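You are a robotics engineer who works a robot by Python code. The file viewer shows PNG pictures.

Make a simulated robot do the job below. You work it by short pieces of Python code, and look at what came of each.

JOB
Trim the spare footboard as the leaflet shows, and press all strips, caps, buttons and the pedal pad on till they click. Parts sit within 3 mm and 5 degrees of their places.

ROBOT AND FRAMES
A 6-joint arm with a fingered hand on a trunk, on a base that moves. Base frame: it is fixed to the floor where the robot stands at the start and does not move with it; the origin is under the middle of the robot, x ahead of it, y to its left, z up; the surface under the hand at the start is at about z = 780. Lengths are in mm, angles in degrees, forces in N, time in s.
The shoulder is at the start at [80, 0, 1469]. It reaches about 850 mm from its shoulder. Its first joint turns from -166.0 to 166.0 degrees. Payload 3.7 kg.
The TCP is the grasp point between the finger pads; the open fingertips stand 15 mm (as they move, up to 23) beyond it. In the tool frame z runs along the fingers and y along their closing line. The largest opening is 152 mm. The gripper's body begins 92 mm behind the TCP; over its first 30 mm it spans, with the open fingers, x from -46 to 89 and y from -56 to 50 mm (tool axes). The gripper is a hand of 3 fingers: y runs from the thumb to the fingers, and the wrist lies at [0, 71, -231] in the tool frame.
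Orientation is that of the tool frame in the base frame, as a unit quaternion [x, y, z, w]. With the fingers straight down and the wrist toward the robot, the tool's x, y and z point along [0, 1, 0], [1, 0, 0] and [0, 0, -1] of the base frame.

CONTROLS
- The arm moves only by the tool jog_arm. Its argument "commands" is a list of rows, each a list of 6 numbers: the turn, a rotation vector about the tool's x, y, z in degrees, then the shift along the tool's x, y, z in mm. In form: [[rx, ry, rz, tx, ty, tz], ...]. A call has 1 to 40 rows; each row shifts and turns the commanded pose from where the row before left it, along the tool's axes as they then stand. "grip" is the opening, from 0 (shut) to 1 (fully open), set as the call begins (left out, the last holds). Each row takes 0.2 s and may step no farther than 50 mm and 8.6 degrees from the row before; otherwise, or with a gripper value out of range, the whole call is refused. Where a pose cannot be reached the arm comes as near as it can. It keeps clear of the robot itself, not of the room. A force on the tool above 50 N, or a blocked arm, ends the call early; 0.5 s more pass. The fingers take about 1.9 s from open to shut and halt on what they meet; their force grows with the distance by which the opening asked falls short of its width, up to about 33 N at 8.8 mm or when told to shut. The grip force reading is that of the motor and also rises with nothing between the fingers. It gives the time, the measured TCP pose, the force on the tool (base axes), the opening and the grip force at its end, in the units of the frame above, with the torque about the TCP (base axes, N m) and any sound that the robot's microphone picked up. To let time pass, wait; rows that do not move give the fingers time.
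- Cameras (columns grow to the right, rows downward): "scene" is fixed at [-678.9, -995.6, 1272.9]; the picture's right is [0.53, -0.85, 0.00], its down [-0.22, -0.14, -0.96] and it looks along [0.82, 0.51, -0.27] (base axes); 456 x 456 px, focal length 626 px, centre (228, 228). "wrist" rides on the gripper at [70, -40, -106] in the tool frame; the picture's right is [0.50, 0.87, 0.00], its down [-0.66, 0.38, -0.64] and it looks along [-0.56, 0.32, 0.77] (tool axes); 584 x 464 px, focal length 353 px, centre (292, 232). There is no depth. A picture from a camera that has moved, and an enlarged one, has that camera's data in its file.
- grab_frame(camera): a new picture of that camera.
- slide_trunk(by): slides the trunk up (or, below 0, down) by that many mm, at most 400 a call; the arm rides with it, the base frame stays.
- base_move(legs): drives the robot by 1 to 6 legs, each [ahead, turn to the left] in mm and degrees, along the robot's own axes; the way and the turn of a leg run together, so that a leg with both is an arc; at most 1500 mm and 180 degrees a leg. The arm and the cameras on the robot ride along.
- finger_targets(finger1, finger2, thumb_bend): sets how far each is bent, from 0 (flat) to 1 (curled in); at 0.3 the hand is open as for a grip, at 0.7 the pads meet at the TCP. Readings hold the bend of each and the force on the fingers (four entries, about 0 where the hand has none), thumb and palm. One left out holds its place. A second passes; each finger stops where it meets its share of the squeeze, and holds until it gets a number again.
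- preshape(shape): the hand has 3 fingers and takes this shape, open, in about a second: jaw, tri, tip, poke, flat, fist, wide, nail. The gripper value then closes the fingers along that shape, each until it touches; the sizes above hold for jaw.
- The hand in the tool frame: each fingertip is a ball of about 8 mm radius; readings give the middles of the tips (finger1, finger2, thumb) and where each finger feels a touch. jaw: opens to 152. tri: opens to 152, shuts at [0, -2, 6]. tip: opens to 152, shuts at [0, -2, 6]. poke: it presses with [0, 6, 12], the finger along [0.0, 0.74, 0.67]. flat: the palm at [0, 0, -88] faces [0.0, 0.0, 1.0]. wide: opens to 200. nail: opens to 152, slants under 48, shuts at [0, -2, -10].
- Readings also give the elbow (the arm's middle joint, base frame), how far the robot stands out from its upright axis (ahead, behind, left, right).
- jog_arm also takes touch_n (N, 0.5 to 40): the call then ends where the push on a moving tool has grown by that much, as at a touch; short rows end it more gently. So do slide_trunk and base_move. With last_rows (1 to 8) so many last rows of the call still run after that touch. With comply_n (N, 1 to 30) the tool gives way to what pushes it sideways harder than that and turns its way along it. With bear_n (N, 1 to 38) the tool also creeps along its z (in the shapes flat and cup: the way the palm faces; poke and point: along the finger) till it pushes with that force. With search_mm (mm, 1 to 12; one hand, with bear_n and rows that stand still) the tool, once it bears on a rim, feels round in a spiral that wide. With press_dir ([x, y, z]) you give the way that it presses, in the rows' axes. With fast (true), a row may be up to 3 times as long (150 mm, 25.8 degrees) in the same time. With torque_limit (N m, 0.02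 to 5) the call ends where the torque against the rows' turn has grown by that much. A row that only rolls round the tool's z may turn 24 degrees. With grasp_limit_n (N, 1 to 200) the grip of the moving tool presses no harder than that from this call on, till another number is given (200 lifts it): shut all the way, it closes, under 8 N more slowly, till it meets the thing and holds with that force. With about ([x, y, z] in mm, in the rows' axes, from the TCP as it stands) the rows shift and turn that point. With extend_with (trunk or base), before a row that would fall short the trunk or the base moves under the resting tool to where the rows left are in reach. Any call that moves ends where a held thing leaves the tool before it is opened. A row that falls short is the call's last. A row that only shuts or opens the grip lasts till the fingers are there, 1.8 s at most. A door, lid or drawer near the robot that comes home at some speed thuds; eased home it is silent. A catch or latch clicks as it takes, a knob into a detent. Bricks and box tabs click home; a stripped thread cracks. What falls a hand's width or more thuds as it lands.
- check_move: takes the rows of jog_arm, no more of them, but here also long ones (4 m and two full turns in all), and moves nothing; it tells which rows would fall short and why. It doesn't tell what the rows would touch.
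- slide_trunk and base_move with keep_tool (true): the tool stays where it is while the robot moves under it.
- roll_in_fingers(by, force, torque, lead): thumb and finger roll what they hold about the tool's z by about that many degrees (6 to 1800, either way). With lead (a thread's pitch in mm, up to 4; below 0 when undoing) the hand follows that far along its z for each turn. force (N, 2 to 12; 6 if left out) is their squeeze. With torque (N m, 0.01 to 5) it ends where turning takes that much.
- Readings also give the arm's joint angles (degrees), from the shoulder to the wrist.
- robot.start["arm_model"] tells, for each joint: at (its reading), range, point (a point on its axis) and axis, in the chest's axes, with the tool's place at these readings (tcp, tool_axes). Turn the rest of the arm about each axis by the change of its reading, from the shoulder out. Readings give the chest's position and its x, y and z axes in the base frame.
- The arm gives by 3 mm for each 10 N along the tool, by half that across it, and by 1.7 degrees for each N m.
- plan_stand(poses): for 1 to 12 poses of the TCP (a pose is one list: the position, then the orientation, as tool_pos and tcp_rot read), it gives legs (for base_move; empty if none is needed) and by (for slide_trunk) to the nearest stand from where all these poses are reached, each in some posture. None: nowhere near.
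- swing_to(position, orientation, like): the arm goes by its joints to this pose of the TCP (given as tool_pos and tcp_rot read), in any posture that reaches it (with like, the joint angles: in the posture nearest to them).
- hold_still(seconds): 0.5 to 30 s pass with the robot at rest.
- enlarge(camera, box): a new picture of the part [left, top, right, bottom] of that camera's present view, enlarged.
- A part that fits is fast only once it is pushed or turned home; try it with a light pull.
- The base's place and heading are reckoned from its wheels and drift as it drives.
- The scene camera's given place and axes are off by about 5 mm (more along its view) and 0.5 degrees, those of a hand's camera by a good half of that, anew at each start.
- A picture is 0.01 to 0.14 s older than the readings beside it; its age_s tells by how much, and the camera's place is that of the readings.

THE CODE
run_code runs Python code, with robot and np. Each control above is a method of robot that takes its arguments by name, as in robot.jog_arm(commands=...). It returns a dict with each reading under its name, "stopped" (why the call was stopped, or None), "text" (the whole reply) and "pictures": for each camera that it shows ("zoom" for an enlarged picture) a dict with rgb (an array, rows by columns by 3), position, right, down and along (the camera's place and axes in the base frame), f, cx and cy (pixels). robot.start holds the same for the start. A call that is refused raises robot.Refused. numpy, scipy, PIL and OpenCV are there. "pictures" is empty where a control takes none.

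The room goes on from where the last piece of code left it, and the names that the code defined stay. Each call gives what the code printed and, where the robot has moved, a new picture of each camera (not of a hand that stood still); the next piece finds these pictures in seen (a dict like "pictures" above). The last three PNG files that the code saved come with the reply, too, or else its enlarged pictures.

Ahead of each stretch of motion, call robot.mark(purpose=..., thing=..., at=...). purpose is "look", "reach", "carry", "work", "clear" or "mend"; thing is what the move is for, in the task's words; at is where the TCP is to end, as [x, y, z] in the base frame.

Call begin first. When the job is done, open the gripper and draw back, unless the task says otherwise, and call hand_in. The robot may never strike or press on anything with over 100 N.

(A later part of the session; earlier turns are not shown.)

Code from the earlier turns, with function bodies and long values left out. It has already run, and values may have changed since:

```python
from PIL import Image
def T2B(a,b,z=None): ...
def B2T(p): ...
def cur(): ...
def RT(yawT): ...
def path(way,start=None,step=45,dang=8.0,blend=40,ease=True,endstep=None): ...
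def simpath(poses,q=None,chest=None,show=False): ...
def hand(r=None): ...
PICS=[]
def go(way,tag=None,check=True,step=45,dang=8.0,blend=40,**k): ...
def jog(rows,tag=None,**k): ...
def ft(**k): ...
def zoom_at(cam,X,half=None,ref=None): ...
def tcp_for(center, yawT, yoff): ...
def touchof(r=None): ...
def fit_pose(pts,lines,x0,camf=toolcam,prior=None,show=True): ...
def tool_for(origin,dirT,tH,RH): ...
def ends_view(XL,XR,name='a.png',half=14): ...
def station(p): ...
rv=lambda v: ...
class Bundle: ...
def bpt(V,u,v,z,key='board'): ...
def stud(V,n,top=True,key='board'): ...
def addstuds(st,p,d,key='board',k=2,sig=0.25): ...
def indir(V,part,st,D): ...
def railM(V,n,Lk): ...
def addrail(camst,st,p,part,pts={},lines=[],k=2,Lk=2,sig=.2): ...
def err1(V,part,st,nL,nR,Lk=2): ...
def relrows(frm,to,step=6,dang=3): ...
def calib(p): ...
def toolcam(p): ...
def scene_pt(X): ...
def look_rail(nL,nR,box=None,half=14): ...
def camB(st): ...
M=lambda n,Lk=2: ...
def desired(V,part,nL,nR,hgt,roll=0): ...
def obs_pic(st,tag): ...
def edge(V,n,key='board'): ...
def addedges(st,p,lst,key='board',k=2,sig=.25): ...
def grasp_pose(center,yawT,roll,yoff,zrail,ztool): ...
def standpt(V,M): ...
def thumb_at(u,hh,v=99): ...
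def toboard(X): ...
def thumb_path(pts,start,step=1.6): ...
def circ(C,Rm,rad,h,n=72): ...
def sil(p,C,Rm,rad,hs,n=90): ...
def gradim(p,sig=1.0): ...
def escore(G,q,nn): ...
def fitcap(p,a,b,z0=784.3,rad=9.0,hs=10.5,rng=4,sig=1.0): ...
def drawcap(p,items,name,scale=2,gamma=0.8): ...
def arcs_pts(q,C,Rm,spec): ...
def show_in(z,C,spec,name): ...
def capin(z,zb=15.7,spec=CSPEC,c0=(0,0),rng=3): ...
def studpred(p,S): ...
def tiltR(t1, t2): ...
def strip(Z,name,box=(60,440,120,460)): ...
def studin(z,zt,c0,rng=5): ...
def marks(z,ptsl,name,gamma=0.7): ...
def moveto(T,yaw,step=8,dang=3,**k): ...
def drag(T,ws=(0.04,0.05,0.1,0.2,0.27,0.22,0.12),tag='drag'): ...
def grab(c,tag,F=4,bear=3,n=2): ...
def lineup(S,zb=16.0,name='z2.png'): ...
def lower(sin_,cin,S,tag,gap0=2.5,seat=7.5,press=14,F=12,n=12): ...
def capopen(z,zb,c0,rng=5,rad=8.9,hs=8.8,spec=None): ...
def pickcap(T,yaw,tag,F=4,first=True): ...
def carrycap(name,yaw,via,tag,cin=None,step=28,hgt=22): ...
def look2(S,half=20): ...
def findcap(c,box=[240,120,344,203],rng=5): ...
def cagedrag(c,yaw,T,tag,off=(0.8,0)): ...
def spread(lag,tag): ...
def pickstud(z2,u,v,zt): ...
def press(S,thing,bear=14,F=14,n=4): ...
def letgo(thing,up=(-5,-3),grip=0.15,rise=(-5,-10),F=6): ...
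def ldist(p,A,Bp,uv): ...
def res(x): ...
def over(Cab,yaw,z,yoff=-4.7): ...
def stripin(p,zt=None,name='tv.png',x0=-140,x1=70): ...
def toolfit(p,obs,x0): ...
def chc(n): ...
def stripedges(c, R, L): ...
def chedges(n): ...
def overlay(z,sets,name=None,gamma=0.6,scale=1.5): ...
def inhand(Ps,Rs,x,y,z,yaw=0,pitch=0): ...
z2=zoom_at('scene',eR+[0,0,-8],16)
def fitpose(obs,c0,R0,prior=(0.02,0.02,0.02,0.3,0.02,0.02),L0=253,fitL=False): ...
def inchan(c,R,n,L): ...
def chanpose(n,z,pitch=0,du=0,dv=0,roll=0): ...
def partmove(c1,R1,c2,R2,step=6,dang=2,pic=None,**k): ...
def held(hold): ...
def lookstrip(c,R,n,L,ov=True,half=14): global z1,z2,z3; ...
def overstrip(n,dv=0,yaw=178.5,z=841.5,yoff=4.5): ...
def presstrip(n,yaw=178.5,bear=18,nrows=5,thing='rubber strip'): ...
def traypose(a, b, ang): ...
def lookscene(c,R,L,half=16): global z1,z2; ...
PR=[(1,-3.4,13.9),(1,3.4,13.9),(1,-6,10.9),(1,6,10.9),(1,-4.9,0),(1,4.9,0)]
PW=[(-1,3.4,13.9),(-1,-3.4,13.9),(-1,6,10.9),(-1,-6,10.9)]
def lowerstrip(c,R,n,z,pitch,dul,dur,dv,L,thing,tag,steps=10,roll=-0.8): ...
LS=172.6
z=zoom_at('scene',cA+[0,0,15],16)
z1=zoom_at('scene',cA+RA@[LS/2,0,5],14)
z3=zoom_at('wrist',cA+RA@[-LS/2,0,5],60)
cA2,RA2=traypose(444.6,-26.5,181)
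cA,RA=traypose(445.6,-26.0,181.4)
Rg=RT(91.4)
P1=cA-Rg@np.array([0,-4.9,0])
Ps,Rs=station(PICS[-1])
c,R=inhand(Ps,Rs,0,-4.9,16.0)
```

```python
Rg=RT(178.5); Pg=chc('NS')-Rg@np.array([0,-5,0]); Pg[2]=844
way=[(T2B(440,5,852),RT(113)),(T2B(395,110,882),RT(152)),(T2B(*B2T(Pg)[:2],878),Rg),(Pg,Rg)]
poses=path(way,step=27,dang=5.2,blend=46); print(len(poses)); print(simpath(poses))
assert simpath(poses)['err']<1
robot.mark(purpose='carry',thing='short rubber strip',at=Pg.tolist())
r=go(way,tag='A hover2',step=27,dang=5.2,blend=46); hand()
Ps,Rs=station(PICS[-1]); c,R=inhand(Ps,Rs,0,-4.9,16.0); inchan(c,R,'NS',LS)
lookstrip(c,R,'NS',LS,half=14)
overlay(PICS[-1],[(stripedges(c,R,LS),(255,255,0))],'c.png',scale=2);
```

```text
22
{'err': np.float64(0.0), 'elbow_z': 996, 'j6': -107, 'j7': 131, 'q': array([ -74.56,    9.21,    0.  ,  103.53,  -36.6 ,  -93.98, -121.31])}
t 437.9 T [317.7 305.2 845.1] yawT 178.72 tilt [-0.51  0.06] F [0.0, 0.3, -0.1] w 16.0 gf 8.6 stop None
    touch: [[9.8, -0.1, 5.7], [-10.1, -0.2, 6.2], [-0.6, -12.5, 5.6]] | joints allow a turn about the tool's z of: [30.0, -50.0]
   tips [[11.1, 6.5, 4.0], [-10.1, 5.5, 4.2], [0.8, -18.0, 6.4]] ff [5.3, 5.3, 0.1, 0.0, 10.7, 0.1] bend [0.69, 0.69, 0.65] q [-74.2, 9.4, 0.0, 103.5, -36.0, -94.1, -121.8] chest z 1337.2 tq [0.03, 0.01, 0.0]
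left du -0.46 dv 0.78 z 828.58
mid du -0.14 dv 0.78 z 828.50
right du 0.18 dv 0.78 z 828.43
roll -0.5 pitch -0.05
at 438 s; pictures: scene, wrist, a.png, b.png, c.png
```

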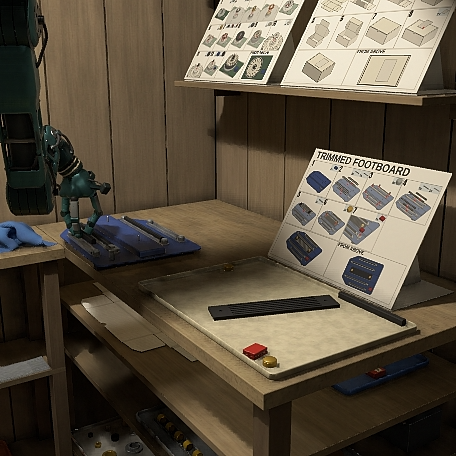

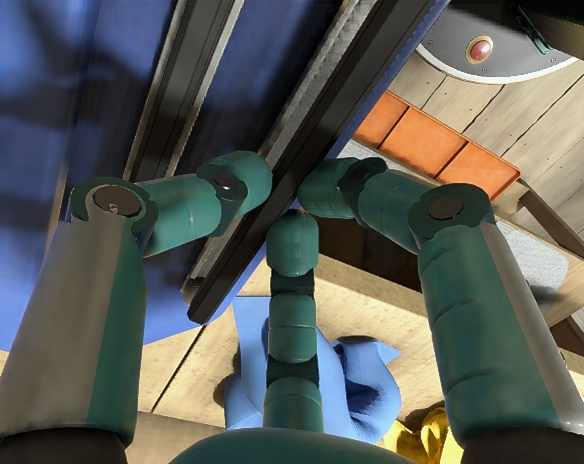

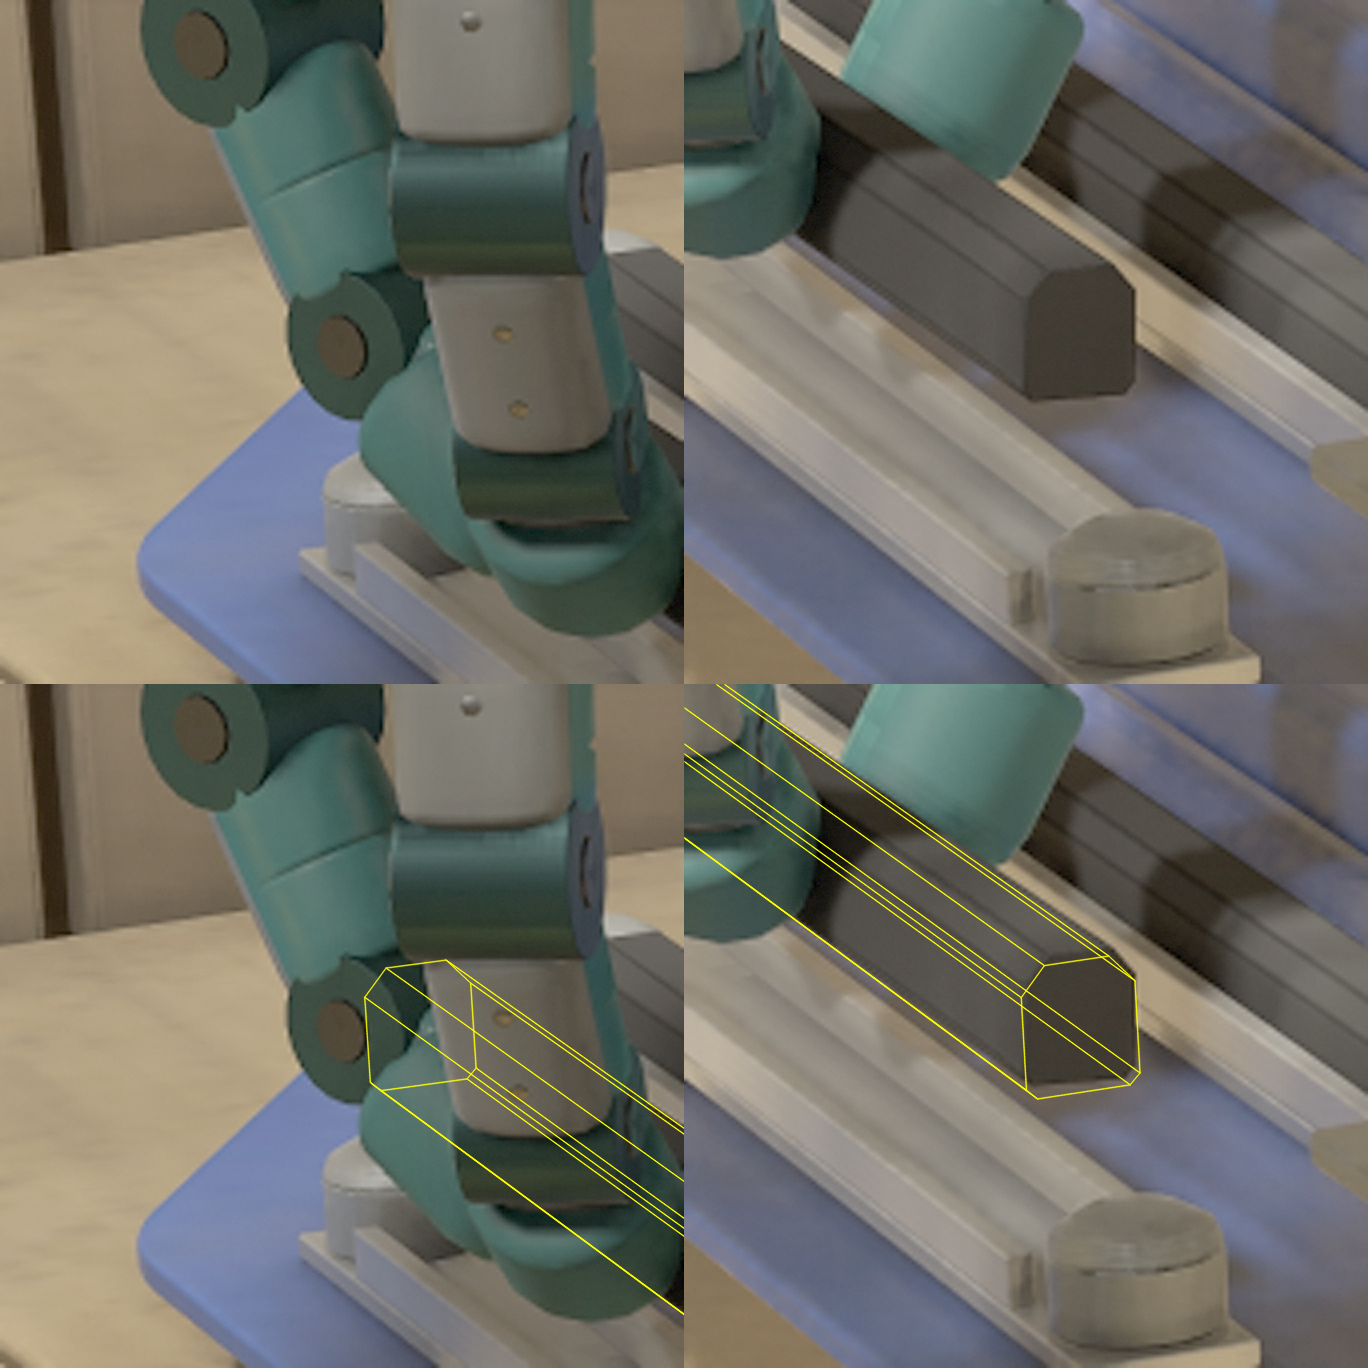

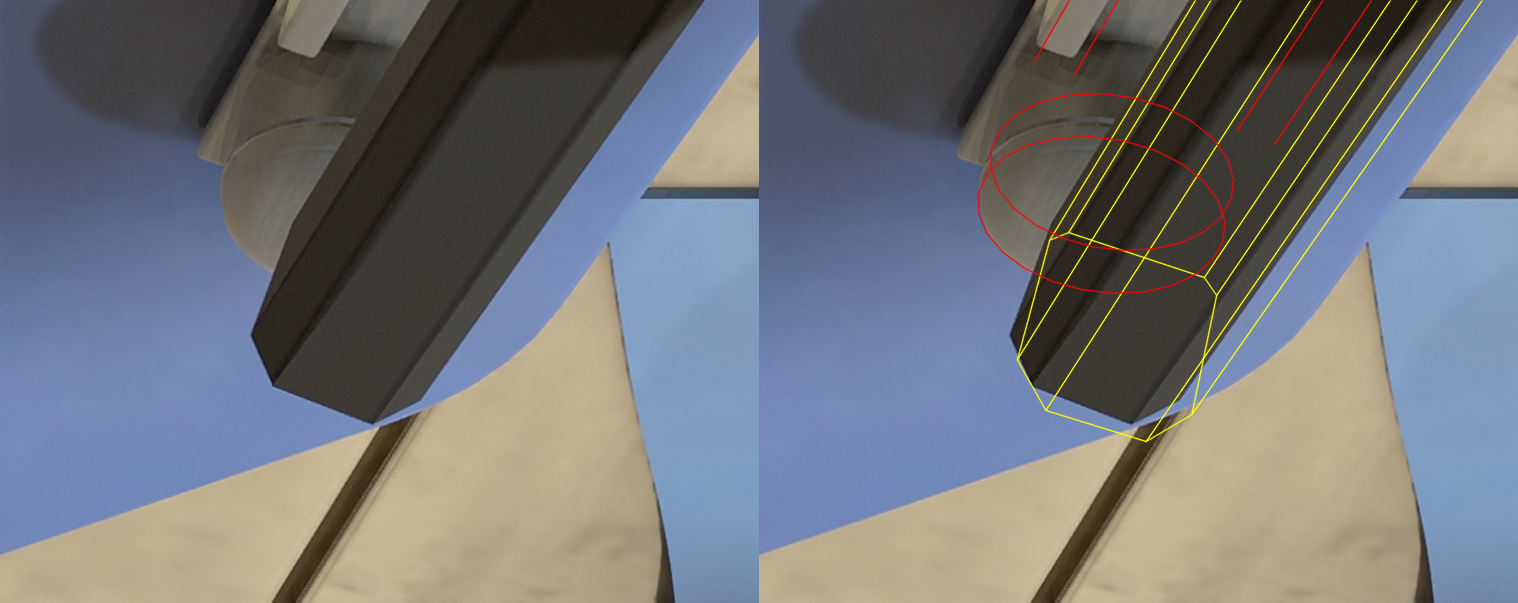

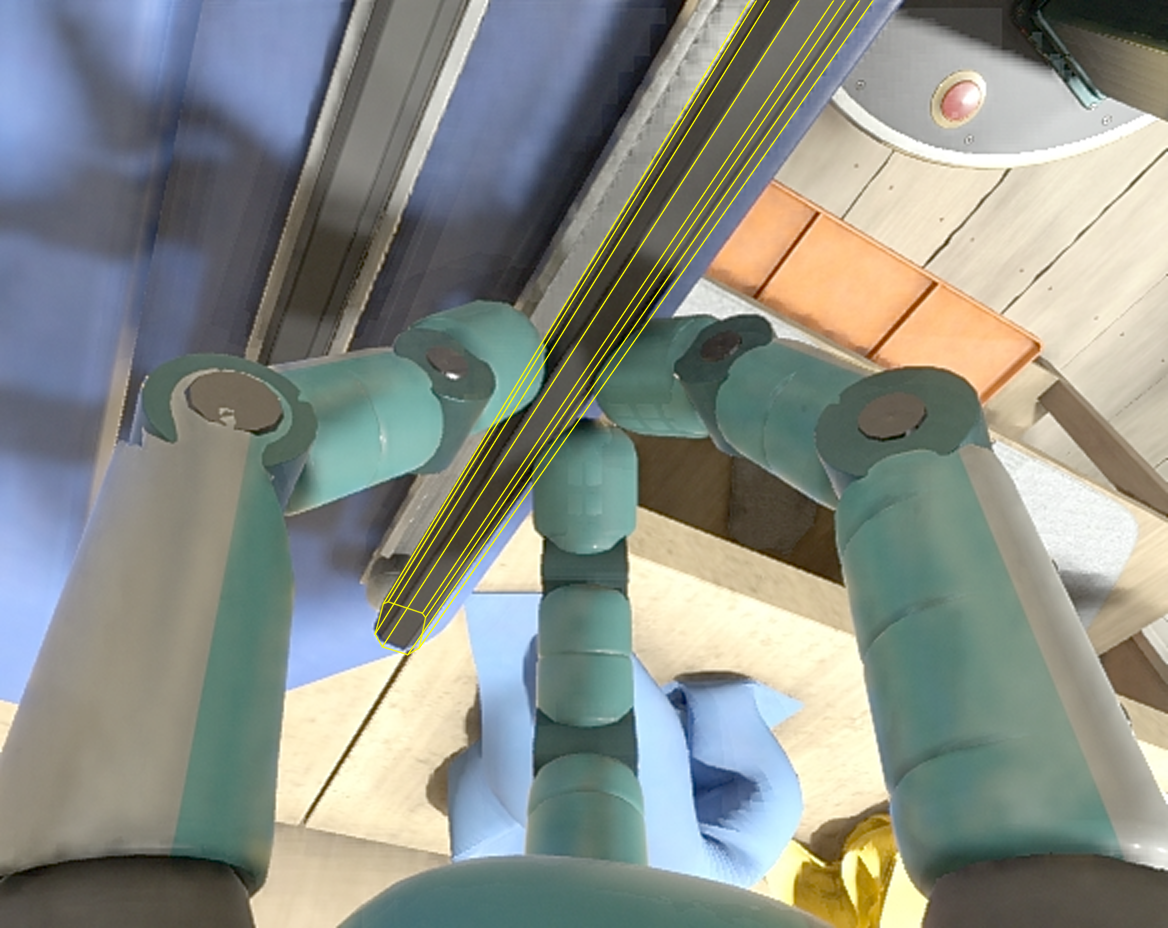

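```python
obs=[(z2,PR,[(364,271),(429,265),(341,298),(451,289),(349,401),(442,394)],1.5),
     (z3,PW,[(274,386),(373,424),(251,335),(421,400)],1.3)]
c1,R1=fitpose(obs,c,R,L0=LS,prior=(0.05,0.05,0.8,0.02,0.02,0.02)); inchan(c1,R1,'NS',LS)
Ps,Rs=station(PICS[-1]); hold=(Rs.T@(c1-Ps),Rs.T@R1); print(hold[0])
c2,R2=chanpose('NS',818.0,pitch=2.0,dv=0,roll=-1.0)
r=partmove(c1,R1,c2,R2,tag='A low'); hand()
c,R=held(hold); inchan(c,R,'NS',LS); lookstrip(c,R,'NS',LS)
```

```text
rms mm 0.11 L 172.6
left du -0.24 dv 0.58 z 827.42
mid du -0.26 dv 0.58 z 828.49
right du -0.28 dv 0.59 z 829.55
roll -4.3 pitch 0.7
[ 0.19 -4.79 16.02]
t 438.6 T [316.2 302.5 834.3] yawT 178.66 tilt [ 2.8  -1.58] F [0.1, -0.4, -0.4] w 16.0 gf 8.7 stop None
    touch: [[10.5, 0.3, 5.8], [-10.1, 0.4, 5.9], [-0.5, -12.2, 5.8]] | joints allow a turn about the tool's z of: [40.0, -50.0]
   tips [[11.1, 6.5, 4.0], [-10.1, 5.5, 4.2], [0.8, -18.0, 6.4]] ff [5.3, 5.4, 0.0, 0.0, 10.8, 0.0] bend [0.69, 0.69, 0.65] q [-76.7, 8.7, 0.0, 101.0, -40.1, -92.3, -119.2] chest z 1337.2 tq [0.0, -0.02, -0.01]
left du -0.60 dv -1.55 z 814.55
mid du -0.70 dv -1.48 z 817.97
right du -0.80 dv -1.41 z 821.38
roll -0.9 pitch 2.27
at 439 s; pictures: scene, wrist, a.png, b.png
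```

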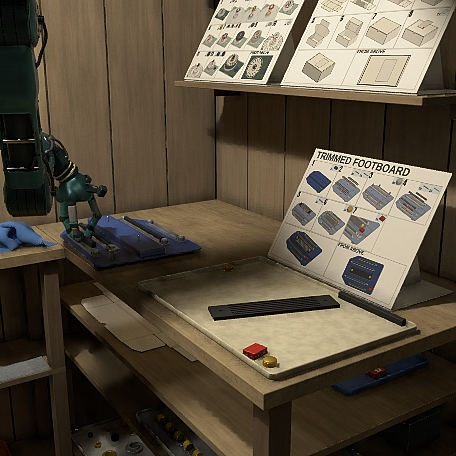

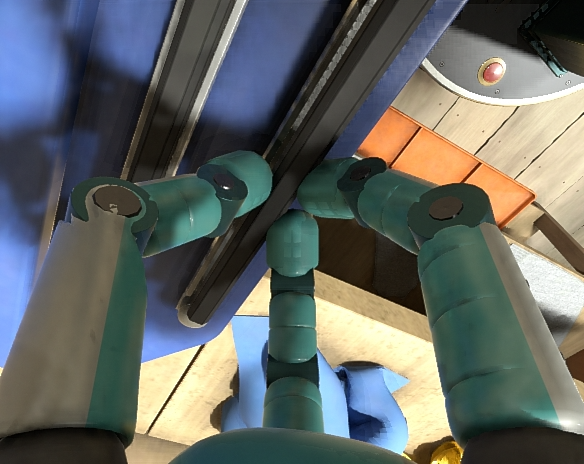

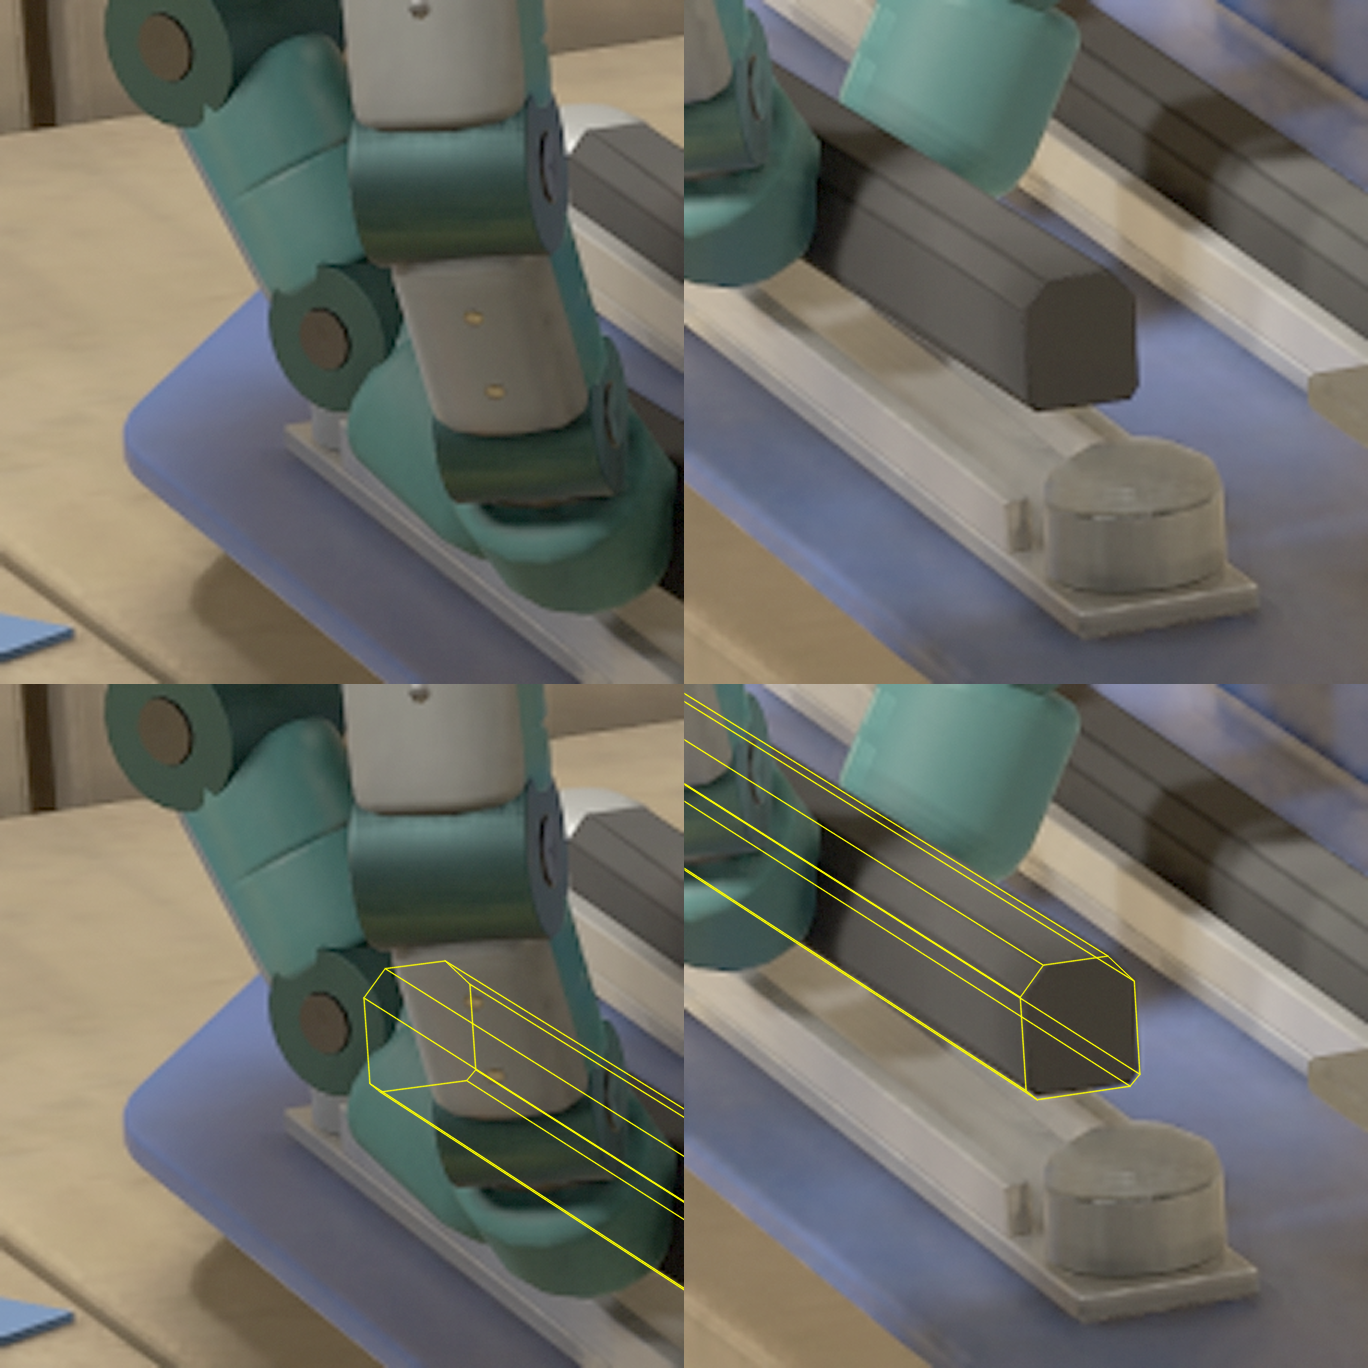

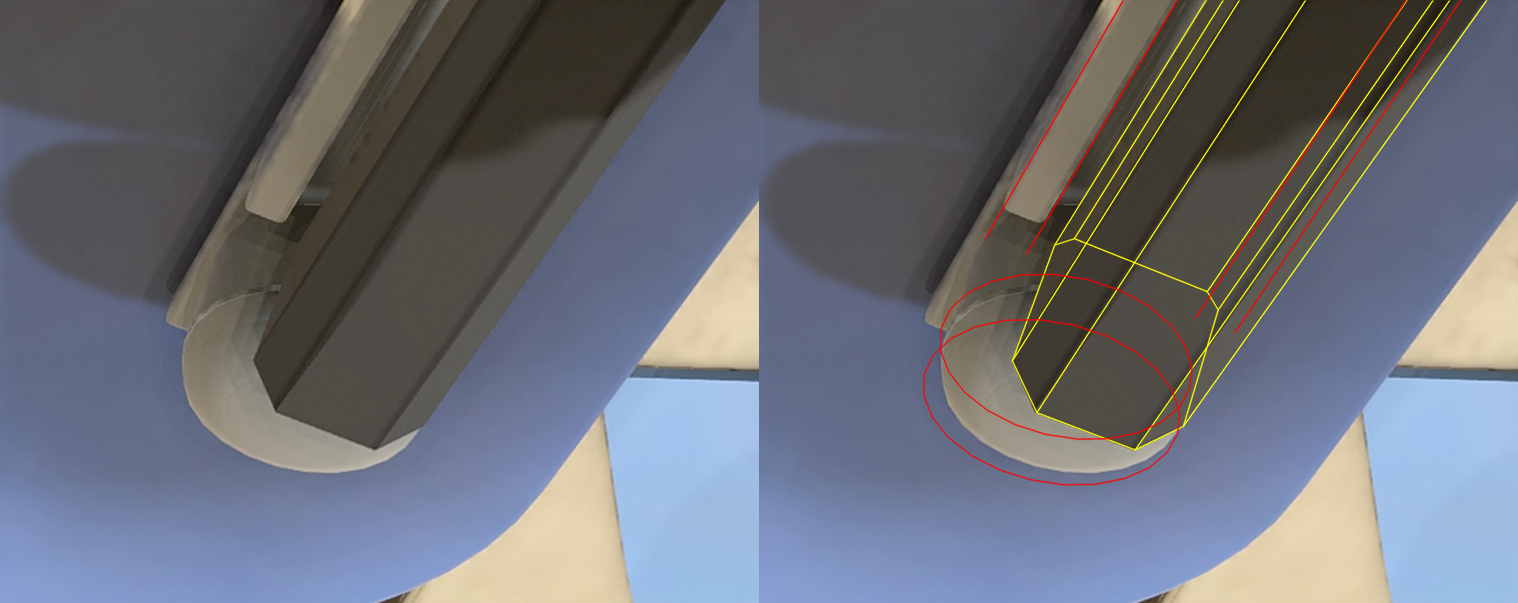

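```python
lowerstrip(c,R,'NS',817.0,2.2,-0.5,-0.3,-0.5,LS,'short rubber strip','A down2',steps=7)
c,R=held(hold); inchan(c,R,'NS',LS); lookstrip(c,R,'NS',LS)
```

```text
left du -0.50 dv -0.56 z 813.69
mid du -0.40 dv -0.50 z 817.00
right du -0.30 dv -0.44 z 820.31
roll -0.8 pitch 2.2
t 440.4 T [315.8 304.3 827.5] yawT 178.82 tilt [ 2.77 -1.42] F [-0.1, 0.5, -0.3] w 16.0 gf 8.3 stop None
    touch: [[10.3, -0.2, 5.6], [-9.5, 0.4, 6.9], [0.2, -11.8, 5.4]] | joints allow a turn about the tool's z of: [40.0, -50.0]
   tips [[11.1, 6.5, 4.0], [-10.1, 5.5, 4.2], [0.8, -18.0, 6.4]] ff [5.3, 6.0, 0.0, 0.0, 10.7, 0.0] bend [0.69, 0.69, 0.65] q [-76.7, 8.5, 0.0, 99.9, -40.1, -91.1, -118.2] chest z 1337.2 tq [-0.02, 0.01, 0.0]
left du -1.05 dv 0.07 z 808.75
mid du -1.12 dv 0.13 z 811.85
right du -1.19 dv 0.18 z 814.95
roll -1.0 pitch 2.06
at 440 s; pictures: scene, wrist, a.png, b.png
```

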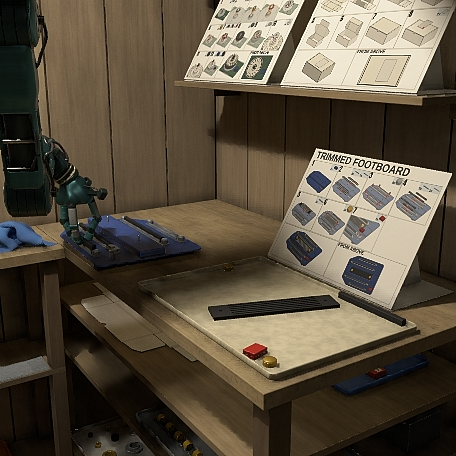

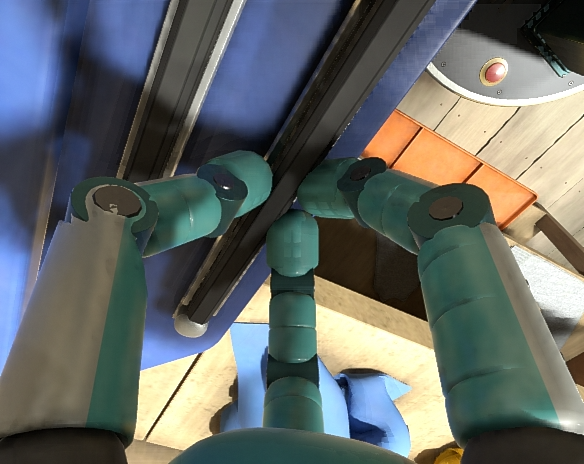

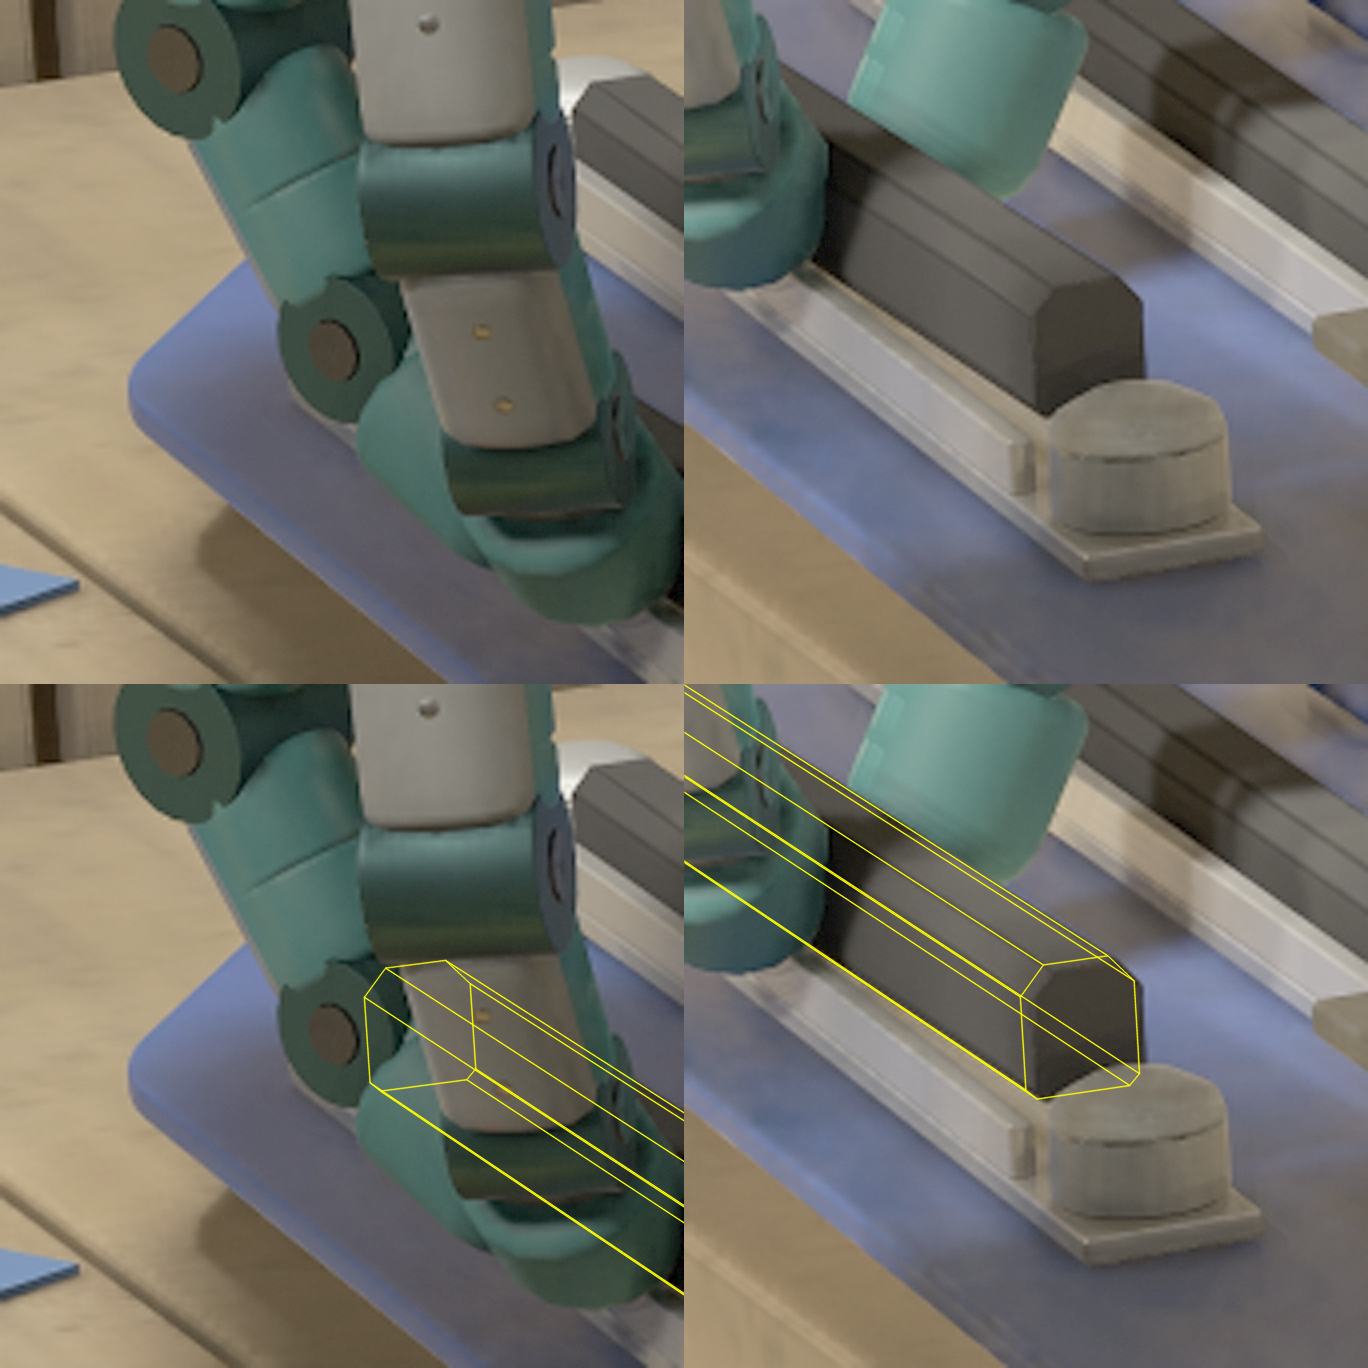

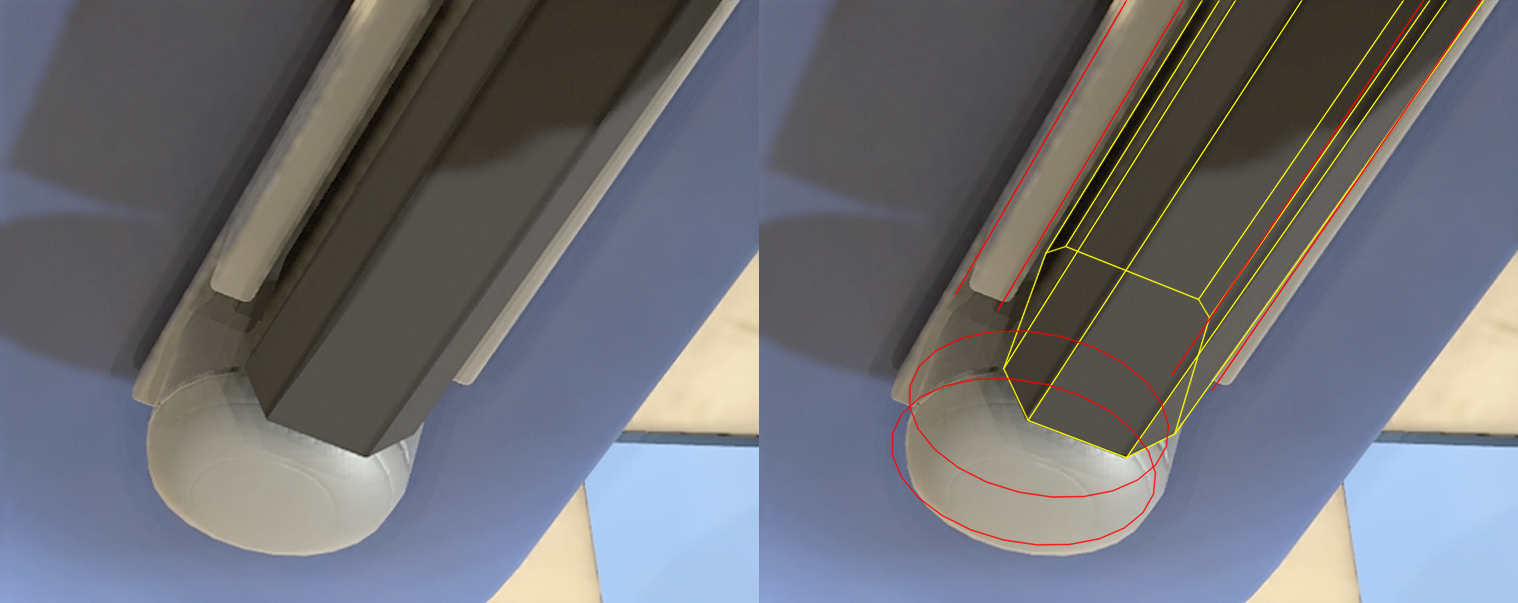

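```python
robot.mark(purpose='clear',thing='short rubber strip',at=(cur()[0]+[0,0,14]).tolist())
r=jog([[0,0,0,0,0,0]],grip=0.18,grasp_limit_n=12,tag='A released'); hand()
c,R=chanpose('NS',808.4); lookstrip(c,R,'NS',LS)
```

```text
t 441.8 T [315.8 304.3 827.5] yawT 178.82 tilt [ 2.77 -1.42] F [0.9, 0.0, 0.0] w 26.4 gf 0.0 stop None
    mean force: [0.1, 0.01, 0.0] | joints allow a turn about the tool's z of: [40.0, -50.0]
   tips [[14.9, 8.9, 4.3], [-15.0, 8.5, 3.6], [-0.5, -21.6, 6.2]] ff [0.0, 0.1, 0.1, 0.0, 0.1, 0.0] bend [0.66, 0.66, 0.63] q [-76.7, 8.5, 0.0, 99.9, -40.1, -91.1, -118.2] chest z 1337.2 tq [0.0, -0.02, 0.0]
at 442 s; pictures: scene, wrist, a.png, b.png
```

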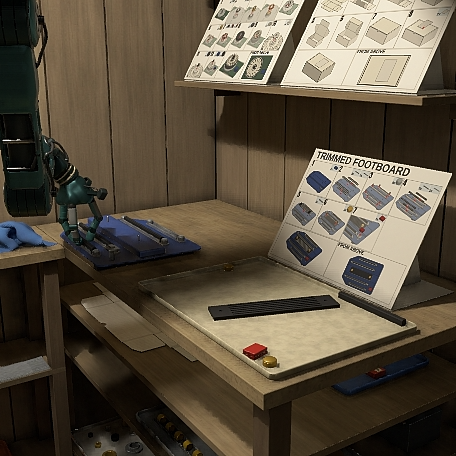

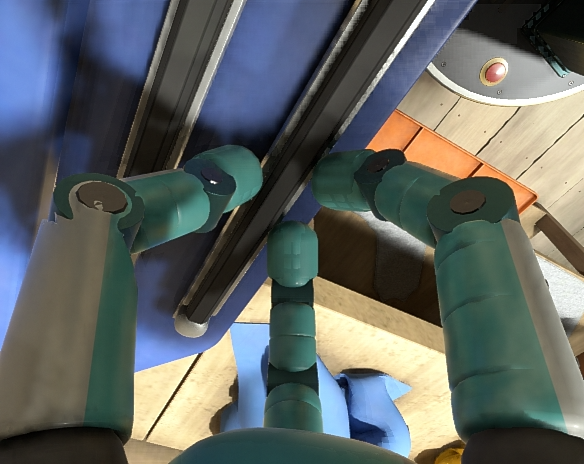

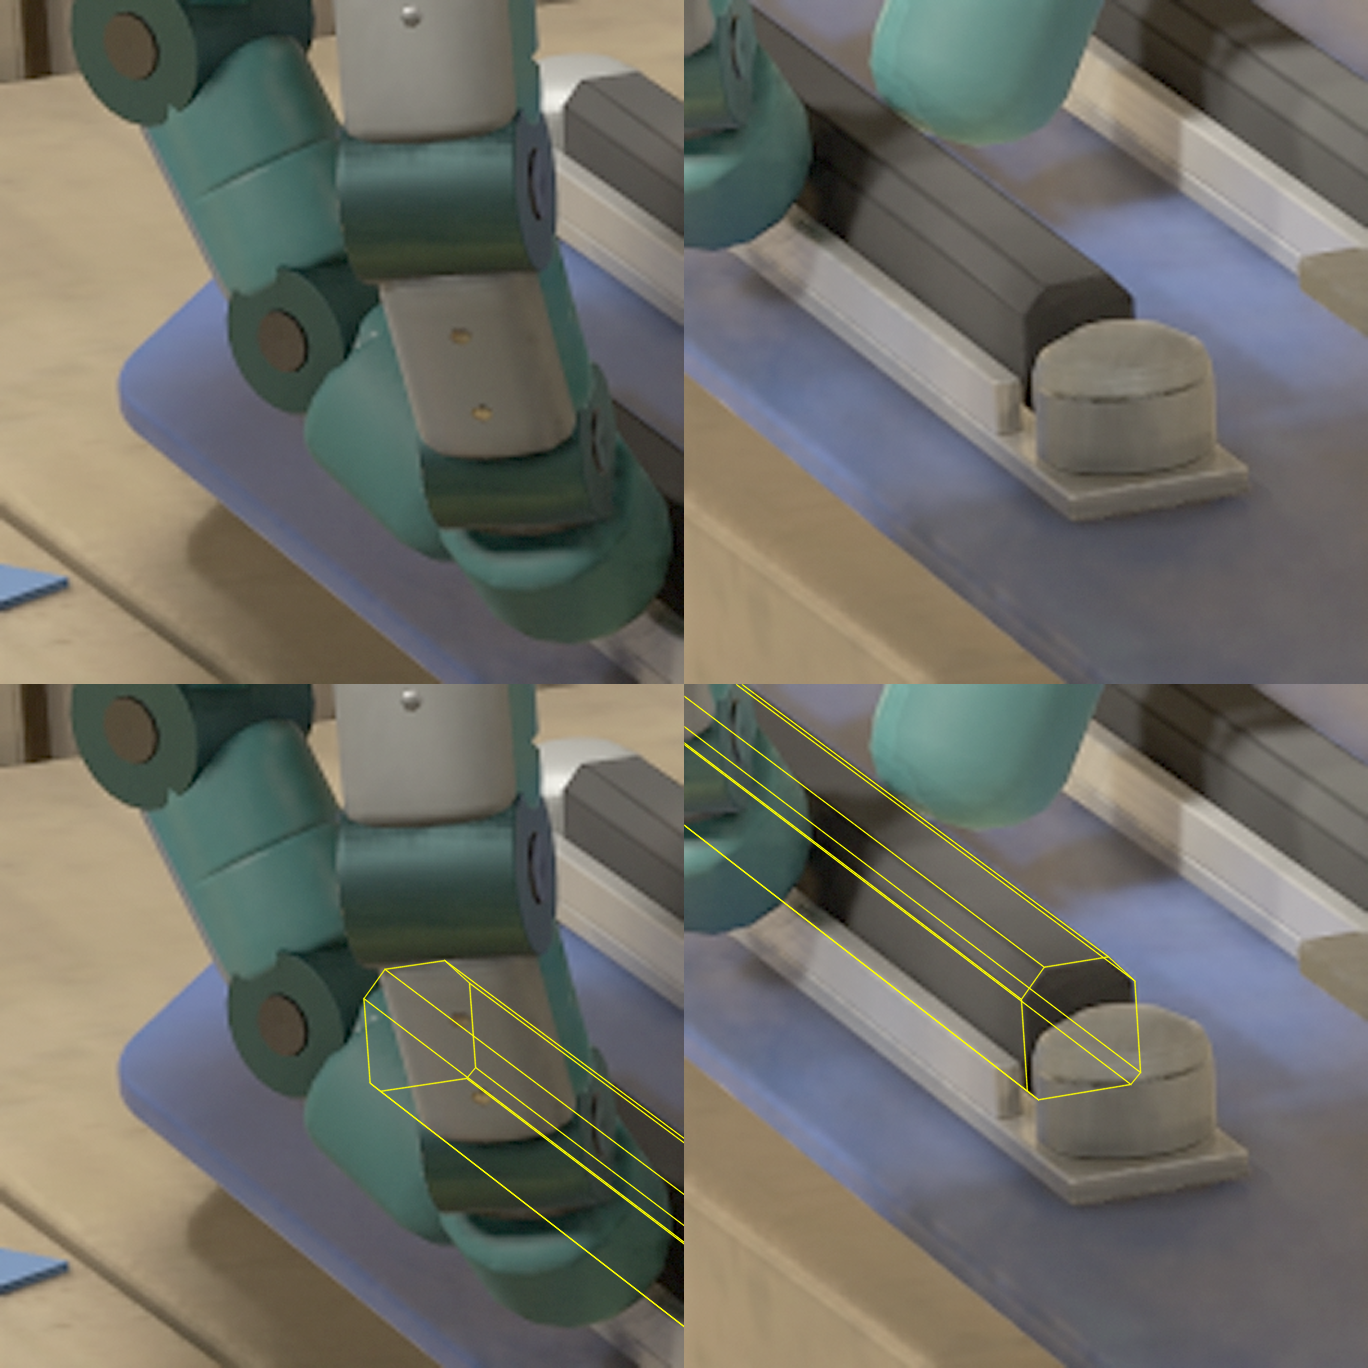

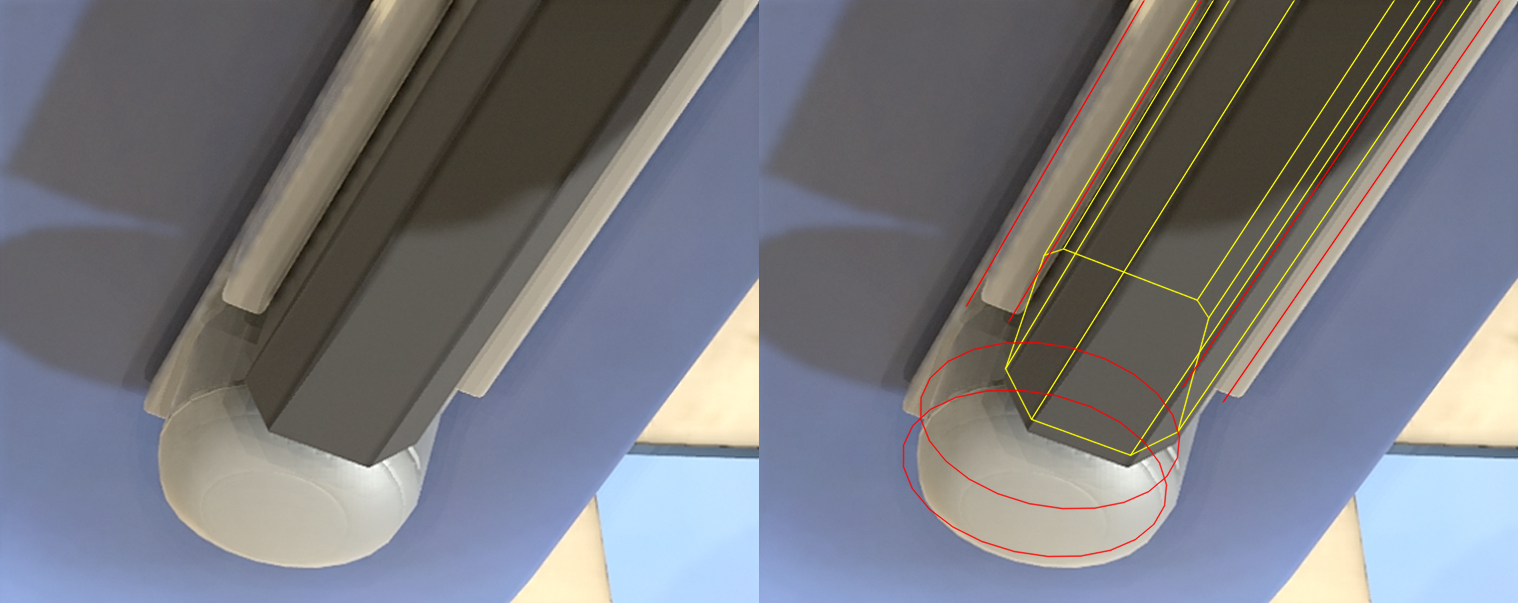

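```python
r=presstrip('NS',thing='short rubber strip',bear=16)
c,R=chanpose('NS',807.4); lookstrip(c,R,'NS',LS)
```

```text
t 442.7 T [315.6 303.9 840.8] yawT 178.76 tilt [ 2.77 -1.42] F [0.7, -0.1, 1.0] w 26.9 gf 0.1 stop None
    joints allow a turn about the tool's z of: [40.0, -50.0]
t 443.7 T [328.3 301.7 841.6] yawT 178.72 tilt [ 0.51 -0.06] F [0.1, 0.0, 0.1] w 0.0 gf 0.1 stop None
    joints allow a turn about the tool's z of: [40.0, -50.0]
t 445.0 T [325.7 306.1 835.7] yawT 178.82 tilt [0.6  0.29] F [-0.8, 0.5, 14.3] w 0.0 gf 16.0 stop None
    mean force: [-2.38, -0.53, 15.82] | joints allow a turn about the tool's z of: [40.0, -50.0] | heard: snap
   tips [[6.1, 4.3, 5.7], [-5.3, 3.1, 4.9], [0.2, -6.0, 6.0]] ff [0.0, 0.0, 0.0, 0.0, 0.0, 0.0] bend [0.71, 0.71, 0.7] q [-73.3, 9.5, 0.0, 101.1, -36.3, -91.0, -121.1] chest z 1336.6 tq [0.01, 0.08, -0.01]
t the tool's z of: [40.0, -50.0]
trunk travel left (down, up): [-697.0, 143.0]
robot x, y, heading: [24.9, -7.0, -33.0]
stands out: [320.0, 268.0, 396.0, 304.0]
chest position: [24.3, -8.2, 1336.6]
chest axes: [[0.8405, -0.5419, 0.0012], [0.5419, 0.8405, 0.0015], [-0.0018, -0.0006, 1.0]]
heard: snap
at 445 s; pictures: scene, wrist, a.png, b.png
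```

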